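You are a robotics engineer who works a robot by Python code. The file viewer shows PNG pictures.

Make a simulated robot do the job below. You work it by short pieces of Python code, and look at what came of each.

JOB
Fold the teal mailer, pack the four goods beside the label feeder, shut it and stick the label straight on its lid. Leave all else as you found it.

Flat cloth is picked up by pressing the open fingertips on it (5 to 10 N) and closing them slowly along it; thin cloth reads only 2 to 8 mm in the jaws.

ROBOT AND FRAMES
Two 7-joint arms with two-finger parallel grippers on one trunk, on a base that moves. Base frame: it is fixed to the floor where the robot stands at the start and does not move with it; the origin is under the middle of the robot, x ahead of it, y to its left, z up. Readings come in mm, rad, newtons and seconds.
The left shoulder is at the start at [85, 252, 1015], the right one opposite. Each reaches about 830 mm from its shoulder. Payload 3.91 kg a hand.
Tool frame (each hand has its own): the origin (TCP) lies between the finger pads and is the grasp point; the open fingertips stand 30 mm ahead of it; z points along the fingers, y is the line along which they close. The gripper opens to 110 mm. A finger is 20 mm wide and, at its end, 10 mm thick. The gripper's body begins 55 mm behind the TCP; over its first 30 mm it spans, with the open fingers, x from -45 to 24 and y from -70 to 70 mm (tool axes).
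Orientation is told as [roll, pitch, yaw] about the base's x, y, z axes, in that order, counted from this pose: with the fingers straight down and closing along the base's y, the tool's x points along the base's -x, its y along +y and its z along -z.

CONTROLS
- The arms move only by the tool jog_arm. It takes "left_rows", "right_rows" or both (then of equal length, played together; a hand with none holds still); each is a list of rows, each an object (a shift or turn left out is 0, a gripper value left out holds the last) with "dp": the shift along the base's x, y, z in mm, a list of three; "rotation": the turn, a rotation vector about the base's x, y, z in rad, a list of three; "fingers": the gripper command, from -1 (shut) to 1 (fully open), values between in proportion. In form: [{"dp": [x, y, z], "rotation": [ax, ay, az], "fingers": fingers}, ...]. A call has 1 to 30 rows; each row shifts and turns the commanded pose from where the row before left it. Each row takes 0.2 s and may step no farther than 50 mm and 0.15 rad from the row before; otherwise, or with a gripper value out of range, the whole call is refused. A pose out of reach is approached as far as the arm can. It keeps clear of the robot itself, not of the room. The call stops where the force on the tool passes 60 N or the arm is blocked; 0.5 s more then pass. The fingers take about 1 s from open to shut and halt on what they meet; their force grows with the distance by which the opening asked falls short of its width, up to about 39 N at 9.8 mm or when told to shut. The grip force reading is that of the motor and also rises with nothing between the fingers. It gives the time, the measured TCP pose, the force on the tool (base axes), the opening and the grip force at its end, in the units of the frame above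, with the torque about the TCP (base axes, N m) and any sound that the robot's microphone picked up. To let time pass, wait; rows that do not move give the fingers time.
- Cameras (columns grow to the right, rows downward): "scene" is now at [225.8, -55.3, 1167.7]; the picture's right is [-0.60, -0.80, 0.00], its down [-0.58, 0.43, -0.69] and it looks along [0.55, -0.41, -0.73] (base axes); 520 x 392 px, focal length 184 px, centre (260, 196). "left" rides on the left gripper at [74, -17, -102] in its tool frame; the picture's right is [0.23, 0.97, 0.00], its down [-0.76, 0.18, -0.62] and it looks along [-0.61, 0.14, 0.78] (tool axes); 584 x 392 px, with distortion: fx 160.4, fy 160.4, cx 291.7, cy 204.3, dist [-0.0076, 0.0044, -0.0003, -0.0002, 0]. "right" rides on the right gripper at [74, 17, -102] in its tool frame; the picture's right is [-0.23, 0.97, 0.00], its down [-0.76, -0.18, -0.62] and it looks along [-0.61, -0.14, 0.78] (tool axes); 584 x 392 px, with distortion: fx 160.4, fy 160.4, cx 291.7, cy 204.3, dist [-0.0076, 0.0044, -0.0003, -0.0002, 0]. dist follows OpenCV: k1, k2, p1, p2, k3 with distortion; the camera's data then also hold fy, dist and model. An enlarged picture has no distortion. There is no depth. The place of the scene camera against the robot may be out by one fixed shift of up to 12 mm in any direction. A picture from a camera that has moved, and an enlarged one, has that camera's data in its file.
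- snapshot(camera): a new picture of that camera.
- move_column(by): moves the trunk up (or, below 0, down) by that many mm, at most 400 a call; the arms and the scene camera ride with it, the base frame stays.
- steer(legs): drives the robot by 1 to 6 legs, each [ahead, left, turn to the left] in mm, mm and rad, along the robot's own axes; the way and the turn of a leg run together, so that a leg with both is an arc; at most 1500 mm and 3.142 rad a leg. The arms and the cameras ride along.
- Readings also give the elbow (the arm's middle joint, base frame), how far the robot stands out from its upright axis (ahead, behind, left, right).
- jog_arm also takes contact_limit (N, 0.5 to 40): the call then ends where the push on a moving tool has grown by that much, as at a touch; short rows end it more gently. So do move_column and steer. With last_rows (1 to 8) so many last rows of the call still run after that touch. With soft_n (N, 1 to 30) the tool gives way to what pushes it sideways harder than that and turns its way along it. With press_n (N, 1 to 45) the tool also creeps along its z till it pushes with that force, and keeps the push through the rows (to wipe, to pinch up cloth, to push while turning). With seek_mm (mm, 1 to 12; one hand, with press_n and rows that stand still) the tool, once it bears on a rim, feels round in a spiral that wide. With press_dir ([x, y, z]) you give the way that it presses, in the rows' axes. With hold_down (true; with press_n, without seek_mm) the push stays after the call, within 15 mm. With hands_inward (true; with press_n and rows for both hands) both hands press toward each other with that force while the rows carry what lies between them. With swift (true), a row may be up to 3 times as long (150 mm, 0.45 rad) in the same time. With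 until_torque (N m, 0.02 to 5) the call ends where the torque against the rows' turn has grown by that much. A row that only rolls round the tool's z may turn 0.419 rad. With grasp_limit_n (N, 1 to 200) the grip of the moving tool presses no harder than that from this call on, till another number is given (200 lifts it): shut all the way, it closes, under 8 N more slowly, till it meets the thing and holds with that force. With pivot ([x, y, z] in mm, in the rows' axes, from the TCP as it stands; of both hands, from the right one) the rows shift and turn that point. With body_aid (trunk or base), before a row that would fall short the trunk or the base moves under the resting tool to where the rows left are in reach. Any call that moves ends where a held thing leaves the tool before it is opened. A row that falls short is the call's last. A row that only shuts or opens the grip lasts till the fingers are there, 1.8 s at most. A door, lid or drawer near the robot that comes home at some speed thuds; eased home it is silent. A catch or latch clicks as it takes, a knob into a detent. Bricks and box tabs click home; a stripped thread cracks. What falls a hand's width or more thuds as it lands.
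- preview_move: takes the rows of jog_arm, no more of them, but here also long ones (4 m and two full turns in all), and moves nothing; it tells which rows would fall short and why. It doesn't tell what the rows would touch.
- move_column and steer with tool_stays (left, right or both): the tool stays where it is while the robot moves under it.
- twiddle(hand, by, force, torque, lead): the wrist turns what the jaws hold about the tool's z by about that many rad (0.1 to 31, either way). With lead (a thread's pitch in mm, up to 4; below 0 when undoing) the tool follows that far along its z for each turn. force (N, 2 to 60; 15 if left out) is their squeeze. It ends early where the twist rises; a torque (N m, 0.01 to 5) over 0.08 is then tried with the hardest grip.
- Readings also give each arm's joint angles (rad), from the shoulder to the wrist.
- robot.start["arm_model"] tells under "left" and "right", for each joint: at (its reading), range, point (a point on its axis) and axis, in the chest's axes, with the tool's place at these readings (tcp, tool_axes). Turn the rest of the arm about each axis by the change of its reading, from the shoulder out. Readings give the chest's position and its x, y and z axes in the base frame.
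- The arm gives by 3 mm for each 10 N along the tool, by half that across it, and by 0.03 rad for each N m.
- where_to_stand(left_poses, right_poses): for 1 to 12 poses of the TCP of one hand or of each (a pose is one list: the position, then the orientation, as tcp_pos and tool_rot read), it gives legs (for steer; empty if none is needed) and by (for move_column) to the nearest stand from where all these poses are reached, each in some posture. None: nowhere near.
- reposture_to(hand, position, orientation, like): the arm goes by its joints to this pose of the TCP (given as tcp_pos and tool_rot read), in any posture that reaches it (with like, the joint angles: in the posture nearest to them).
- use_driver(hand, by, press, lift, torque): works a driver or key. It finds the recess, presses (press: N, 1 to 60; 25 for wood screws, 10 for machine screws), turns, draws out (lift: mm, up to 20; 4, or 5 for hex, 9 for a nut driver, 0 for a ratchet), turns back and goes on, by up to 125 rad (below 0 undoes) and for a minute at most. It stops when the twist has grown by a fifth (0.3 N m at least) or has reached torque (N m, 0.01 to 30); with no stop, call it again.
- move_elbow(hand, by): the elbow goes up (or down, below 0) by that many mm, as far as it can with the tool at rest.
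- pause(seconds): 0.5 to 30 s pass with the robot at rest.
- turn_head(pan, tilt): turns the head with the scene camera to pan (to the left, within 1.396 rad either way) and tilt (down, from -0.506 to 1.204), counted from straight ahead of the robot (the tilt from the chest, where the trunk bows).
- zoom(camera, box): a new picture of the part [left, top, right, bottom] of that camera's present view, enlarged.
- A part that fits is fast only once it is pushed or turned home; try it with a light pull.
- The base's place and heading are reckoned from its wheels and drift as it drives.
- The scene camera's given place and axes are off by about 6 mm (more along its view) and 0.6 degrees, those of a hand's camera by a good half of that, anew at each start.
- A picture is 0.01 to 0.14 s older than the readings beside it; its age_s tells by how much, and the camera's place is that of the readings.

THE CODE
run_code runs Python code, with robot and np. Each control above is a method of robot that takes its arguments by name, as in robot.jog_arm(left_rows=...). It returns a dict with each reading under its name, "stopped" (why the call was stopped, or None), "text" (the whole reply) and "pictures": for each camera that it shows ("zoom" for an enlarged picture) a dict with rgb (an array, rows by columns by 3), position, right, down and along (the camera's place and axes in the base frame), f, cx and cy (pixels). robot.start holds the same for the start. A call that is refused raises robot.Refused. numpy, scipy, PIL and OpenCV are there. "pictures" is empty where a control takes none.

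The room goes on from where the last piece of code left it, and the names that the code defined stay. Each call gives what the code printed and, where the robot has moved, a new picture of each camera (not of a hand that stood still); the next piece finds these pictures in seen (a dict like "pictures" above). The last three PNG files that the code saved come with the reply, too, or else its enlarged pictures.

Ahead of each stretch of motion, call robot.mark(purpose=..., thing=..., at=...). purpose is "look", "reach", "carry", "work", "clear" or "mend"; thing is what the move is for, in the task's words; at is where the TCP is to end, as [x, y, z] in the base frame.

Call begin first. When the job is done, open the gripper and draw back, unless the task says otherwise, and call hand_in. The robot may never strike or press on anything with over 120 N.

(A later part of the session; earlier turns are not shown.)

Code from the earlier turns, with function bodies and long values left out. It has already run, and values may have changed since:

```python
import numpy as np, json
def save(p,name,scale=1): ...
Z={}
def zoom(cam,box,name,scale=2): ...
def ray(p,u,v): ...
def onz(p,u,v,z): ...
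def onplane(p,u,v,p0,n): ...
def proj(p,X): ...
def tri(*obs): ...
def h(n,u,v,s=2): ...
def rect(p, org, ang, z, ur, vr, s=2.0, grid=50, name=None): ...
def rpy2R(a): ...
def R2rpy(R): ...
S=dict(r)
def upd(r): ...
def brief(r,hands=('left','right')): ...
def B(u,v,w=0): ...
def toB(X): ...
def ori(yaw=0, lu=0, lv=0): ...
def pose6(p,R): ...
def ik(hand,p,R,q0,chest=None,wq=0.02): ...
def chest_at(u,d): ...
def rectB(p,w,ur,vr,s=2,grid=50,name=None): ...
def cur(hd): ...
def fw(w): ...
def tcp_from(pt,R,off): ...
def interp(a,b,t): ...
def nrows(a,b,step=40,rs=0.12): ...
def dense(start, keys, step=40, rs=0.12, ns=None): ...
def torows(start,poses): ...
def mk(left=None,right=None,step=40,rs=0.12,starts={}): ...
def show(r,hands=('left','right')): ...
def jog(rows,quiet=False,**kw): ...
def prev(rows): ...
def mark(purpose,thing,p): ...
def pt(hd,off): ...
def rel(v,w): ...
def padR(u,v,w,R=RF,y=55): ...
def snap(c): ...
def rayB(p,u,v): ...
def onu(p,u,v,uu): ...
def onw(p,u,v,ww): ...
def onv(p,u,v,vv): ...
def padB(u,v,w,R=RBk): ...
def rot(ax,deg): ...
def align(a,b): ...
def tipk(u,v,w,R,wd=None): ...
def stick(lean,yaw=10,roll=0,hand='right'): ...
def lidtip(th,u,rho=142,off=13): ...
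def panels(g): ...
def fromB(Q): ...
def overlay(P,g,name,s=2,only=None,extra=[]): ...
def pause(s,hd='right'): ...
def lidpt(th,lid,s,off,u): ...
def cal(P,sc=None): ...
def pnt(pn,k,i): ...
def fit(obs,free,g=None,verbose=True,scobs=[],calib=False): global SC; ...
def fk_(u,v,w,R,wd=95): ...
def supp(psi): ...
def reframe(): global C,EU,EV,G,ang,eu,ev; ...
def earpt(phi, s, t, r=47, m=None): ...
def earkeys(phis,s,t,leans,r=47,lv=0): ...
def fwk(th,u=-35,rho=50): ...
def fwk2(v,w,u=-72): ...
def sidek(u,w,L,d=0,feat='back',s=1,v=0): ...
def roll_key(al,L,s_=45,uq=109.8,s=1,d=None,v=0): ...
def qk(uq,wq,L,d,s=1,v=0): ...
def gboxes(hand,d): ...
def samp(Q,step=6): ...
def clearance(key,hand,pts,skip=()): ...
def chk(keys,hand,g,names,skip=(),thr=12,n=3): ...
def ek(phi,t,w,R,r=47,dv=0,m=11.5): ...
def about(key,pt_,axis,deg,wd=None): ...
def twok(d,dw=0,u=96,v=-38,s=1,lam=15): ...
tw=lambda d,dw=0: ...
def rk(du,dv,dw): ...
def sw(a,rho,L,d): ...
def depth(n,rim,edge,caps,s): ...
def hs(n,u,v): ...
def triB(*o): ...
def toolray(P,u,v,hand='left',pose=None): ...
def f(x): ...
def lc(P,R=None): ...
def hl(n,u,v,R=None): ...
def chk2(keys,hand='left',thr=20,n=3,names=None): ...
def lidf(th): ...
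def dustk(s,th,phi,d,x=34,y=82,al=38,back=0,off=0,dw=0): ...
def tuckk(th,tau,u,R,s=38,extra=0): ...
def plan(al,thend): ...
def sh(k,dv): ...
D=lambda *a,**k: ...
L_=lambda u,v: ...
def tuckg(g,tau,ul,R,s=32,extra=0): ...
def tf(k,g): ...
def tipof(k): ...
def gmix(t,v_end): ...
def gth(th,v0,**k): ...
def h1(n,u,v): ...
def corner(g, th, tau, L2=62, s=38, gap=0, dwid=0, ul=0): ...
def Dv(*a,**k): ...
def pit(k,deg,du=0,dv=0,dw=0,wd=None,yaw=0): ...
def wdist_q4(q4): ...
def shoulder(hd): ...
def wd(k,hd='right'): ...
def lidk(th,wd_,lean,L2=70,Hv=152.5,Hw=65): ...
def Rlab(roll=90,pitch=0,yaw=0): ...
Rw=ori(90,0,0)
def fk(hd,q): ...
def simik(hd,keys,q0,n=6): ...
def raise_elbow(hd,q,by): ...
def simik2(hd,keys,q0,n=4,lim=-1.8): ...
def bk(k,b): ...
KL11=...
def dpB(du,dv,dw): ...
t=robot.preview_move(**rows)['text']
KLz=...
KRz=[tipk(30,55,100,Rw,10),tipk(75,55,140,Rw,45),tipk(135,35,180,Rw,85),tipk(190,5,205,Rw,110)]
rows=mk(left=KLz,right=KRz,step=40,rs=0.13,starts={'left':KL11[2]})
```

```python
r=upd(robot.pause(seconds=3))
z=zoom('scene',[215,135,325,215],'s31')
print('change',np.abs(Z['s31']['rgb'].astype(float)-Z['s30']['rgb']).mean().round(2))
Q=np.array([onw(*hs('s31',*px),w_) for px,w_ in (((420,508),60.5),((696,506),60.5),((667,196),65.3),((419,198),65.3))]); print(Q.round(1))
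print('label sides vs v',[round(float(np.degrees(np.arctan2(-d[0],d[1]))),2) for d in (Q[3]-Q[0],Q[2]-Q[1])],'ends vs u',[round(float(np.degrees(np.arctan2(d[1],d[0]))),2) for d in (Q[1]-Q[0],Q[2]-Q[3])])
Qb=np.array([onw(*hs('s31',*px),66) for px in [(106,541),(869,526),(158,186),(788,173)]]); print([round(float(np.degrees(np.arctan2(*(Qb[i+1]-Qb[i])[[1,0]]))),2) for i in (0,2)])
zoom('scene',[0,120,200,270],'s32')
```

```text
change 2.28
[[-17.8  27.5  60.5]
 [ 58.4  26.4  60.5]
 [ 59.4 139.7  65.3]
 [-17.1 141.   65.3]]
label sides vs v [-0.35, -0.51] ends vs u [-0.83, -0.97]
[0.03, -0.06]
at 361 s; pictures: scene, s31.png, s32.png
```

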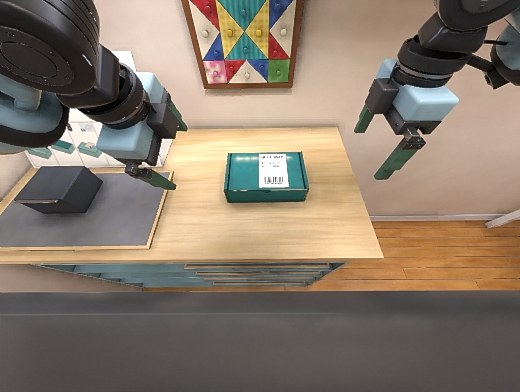

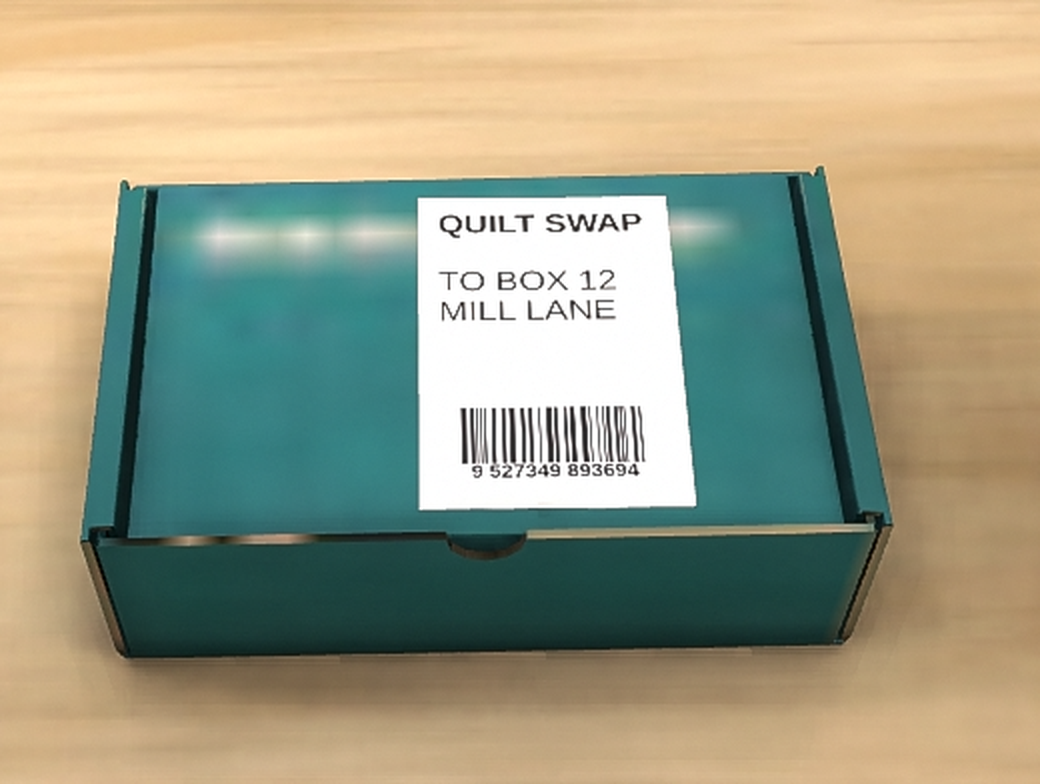

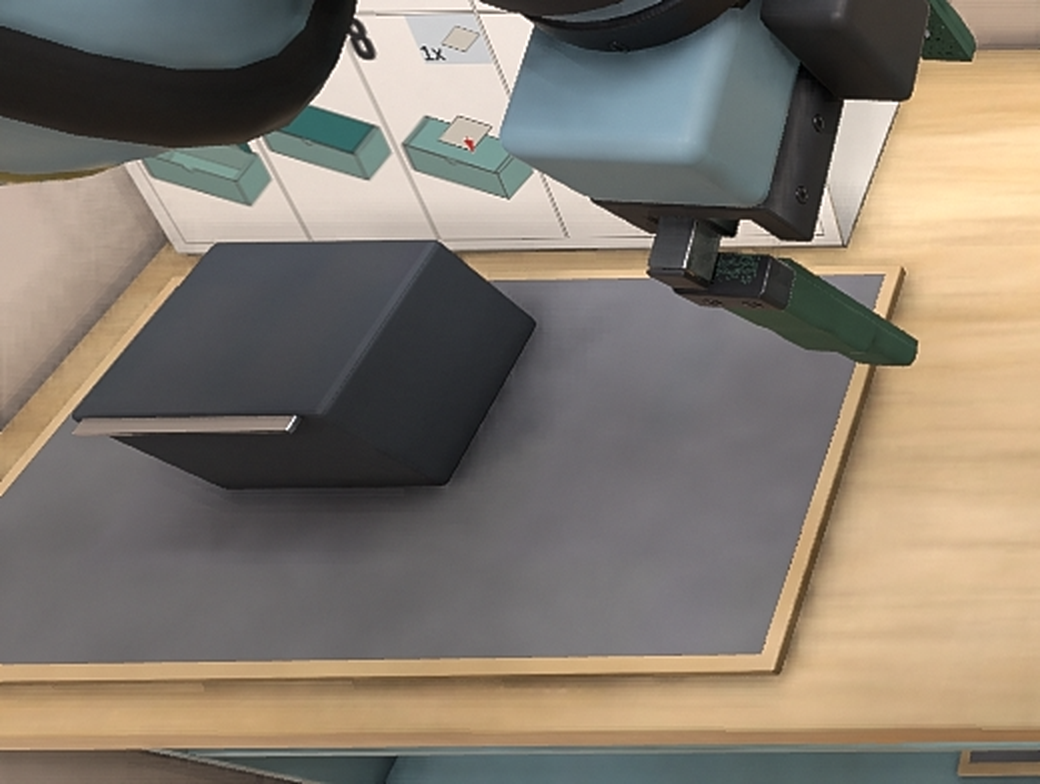

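Request:
hand_in()

```text
Handed in.
```

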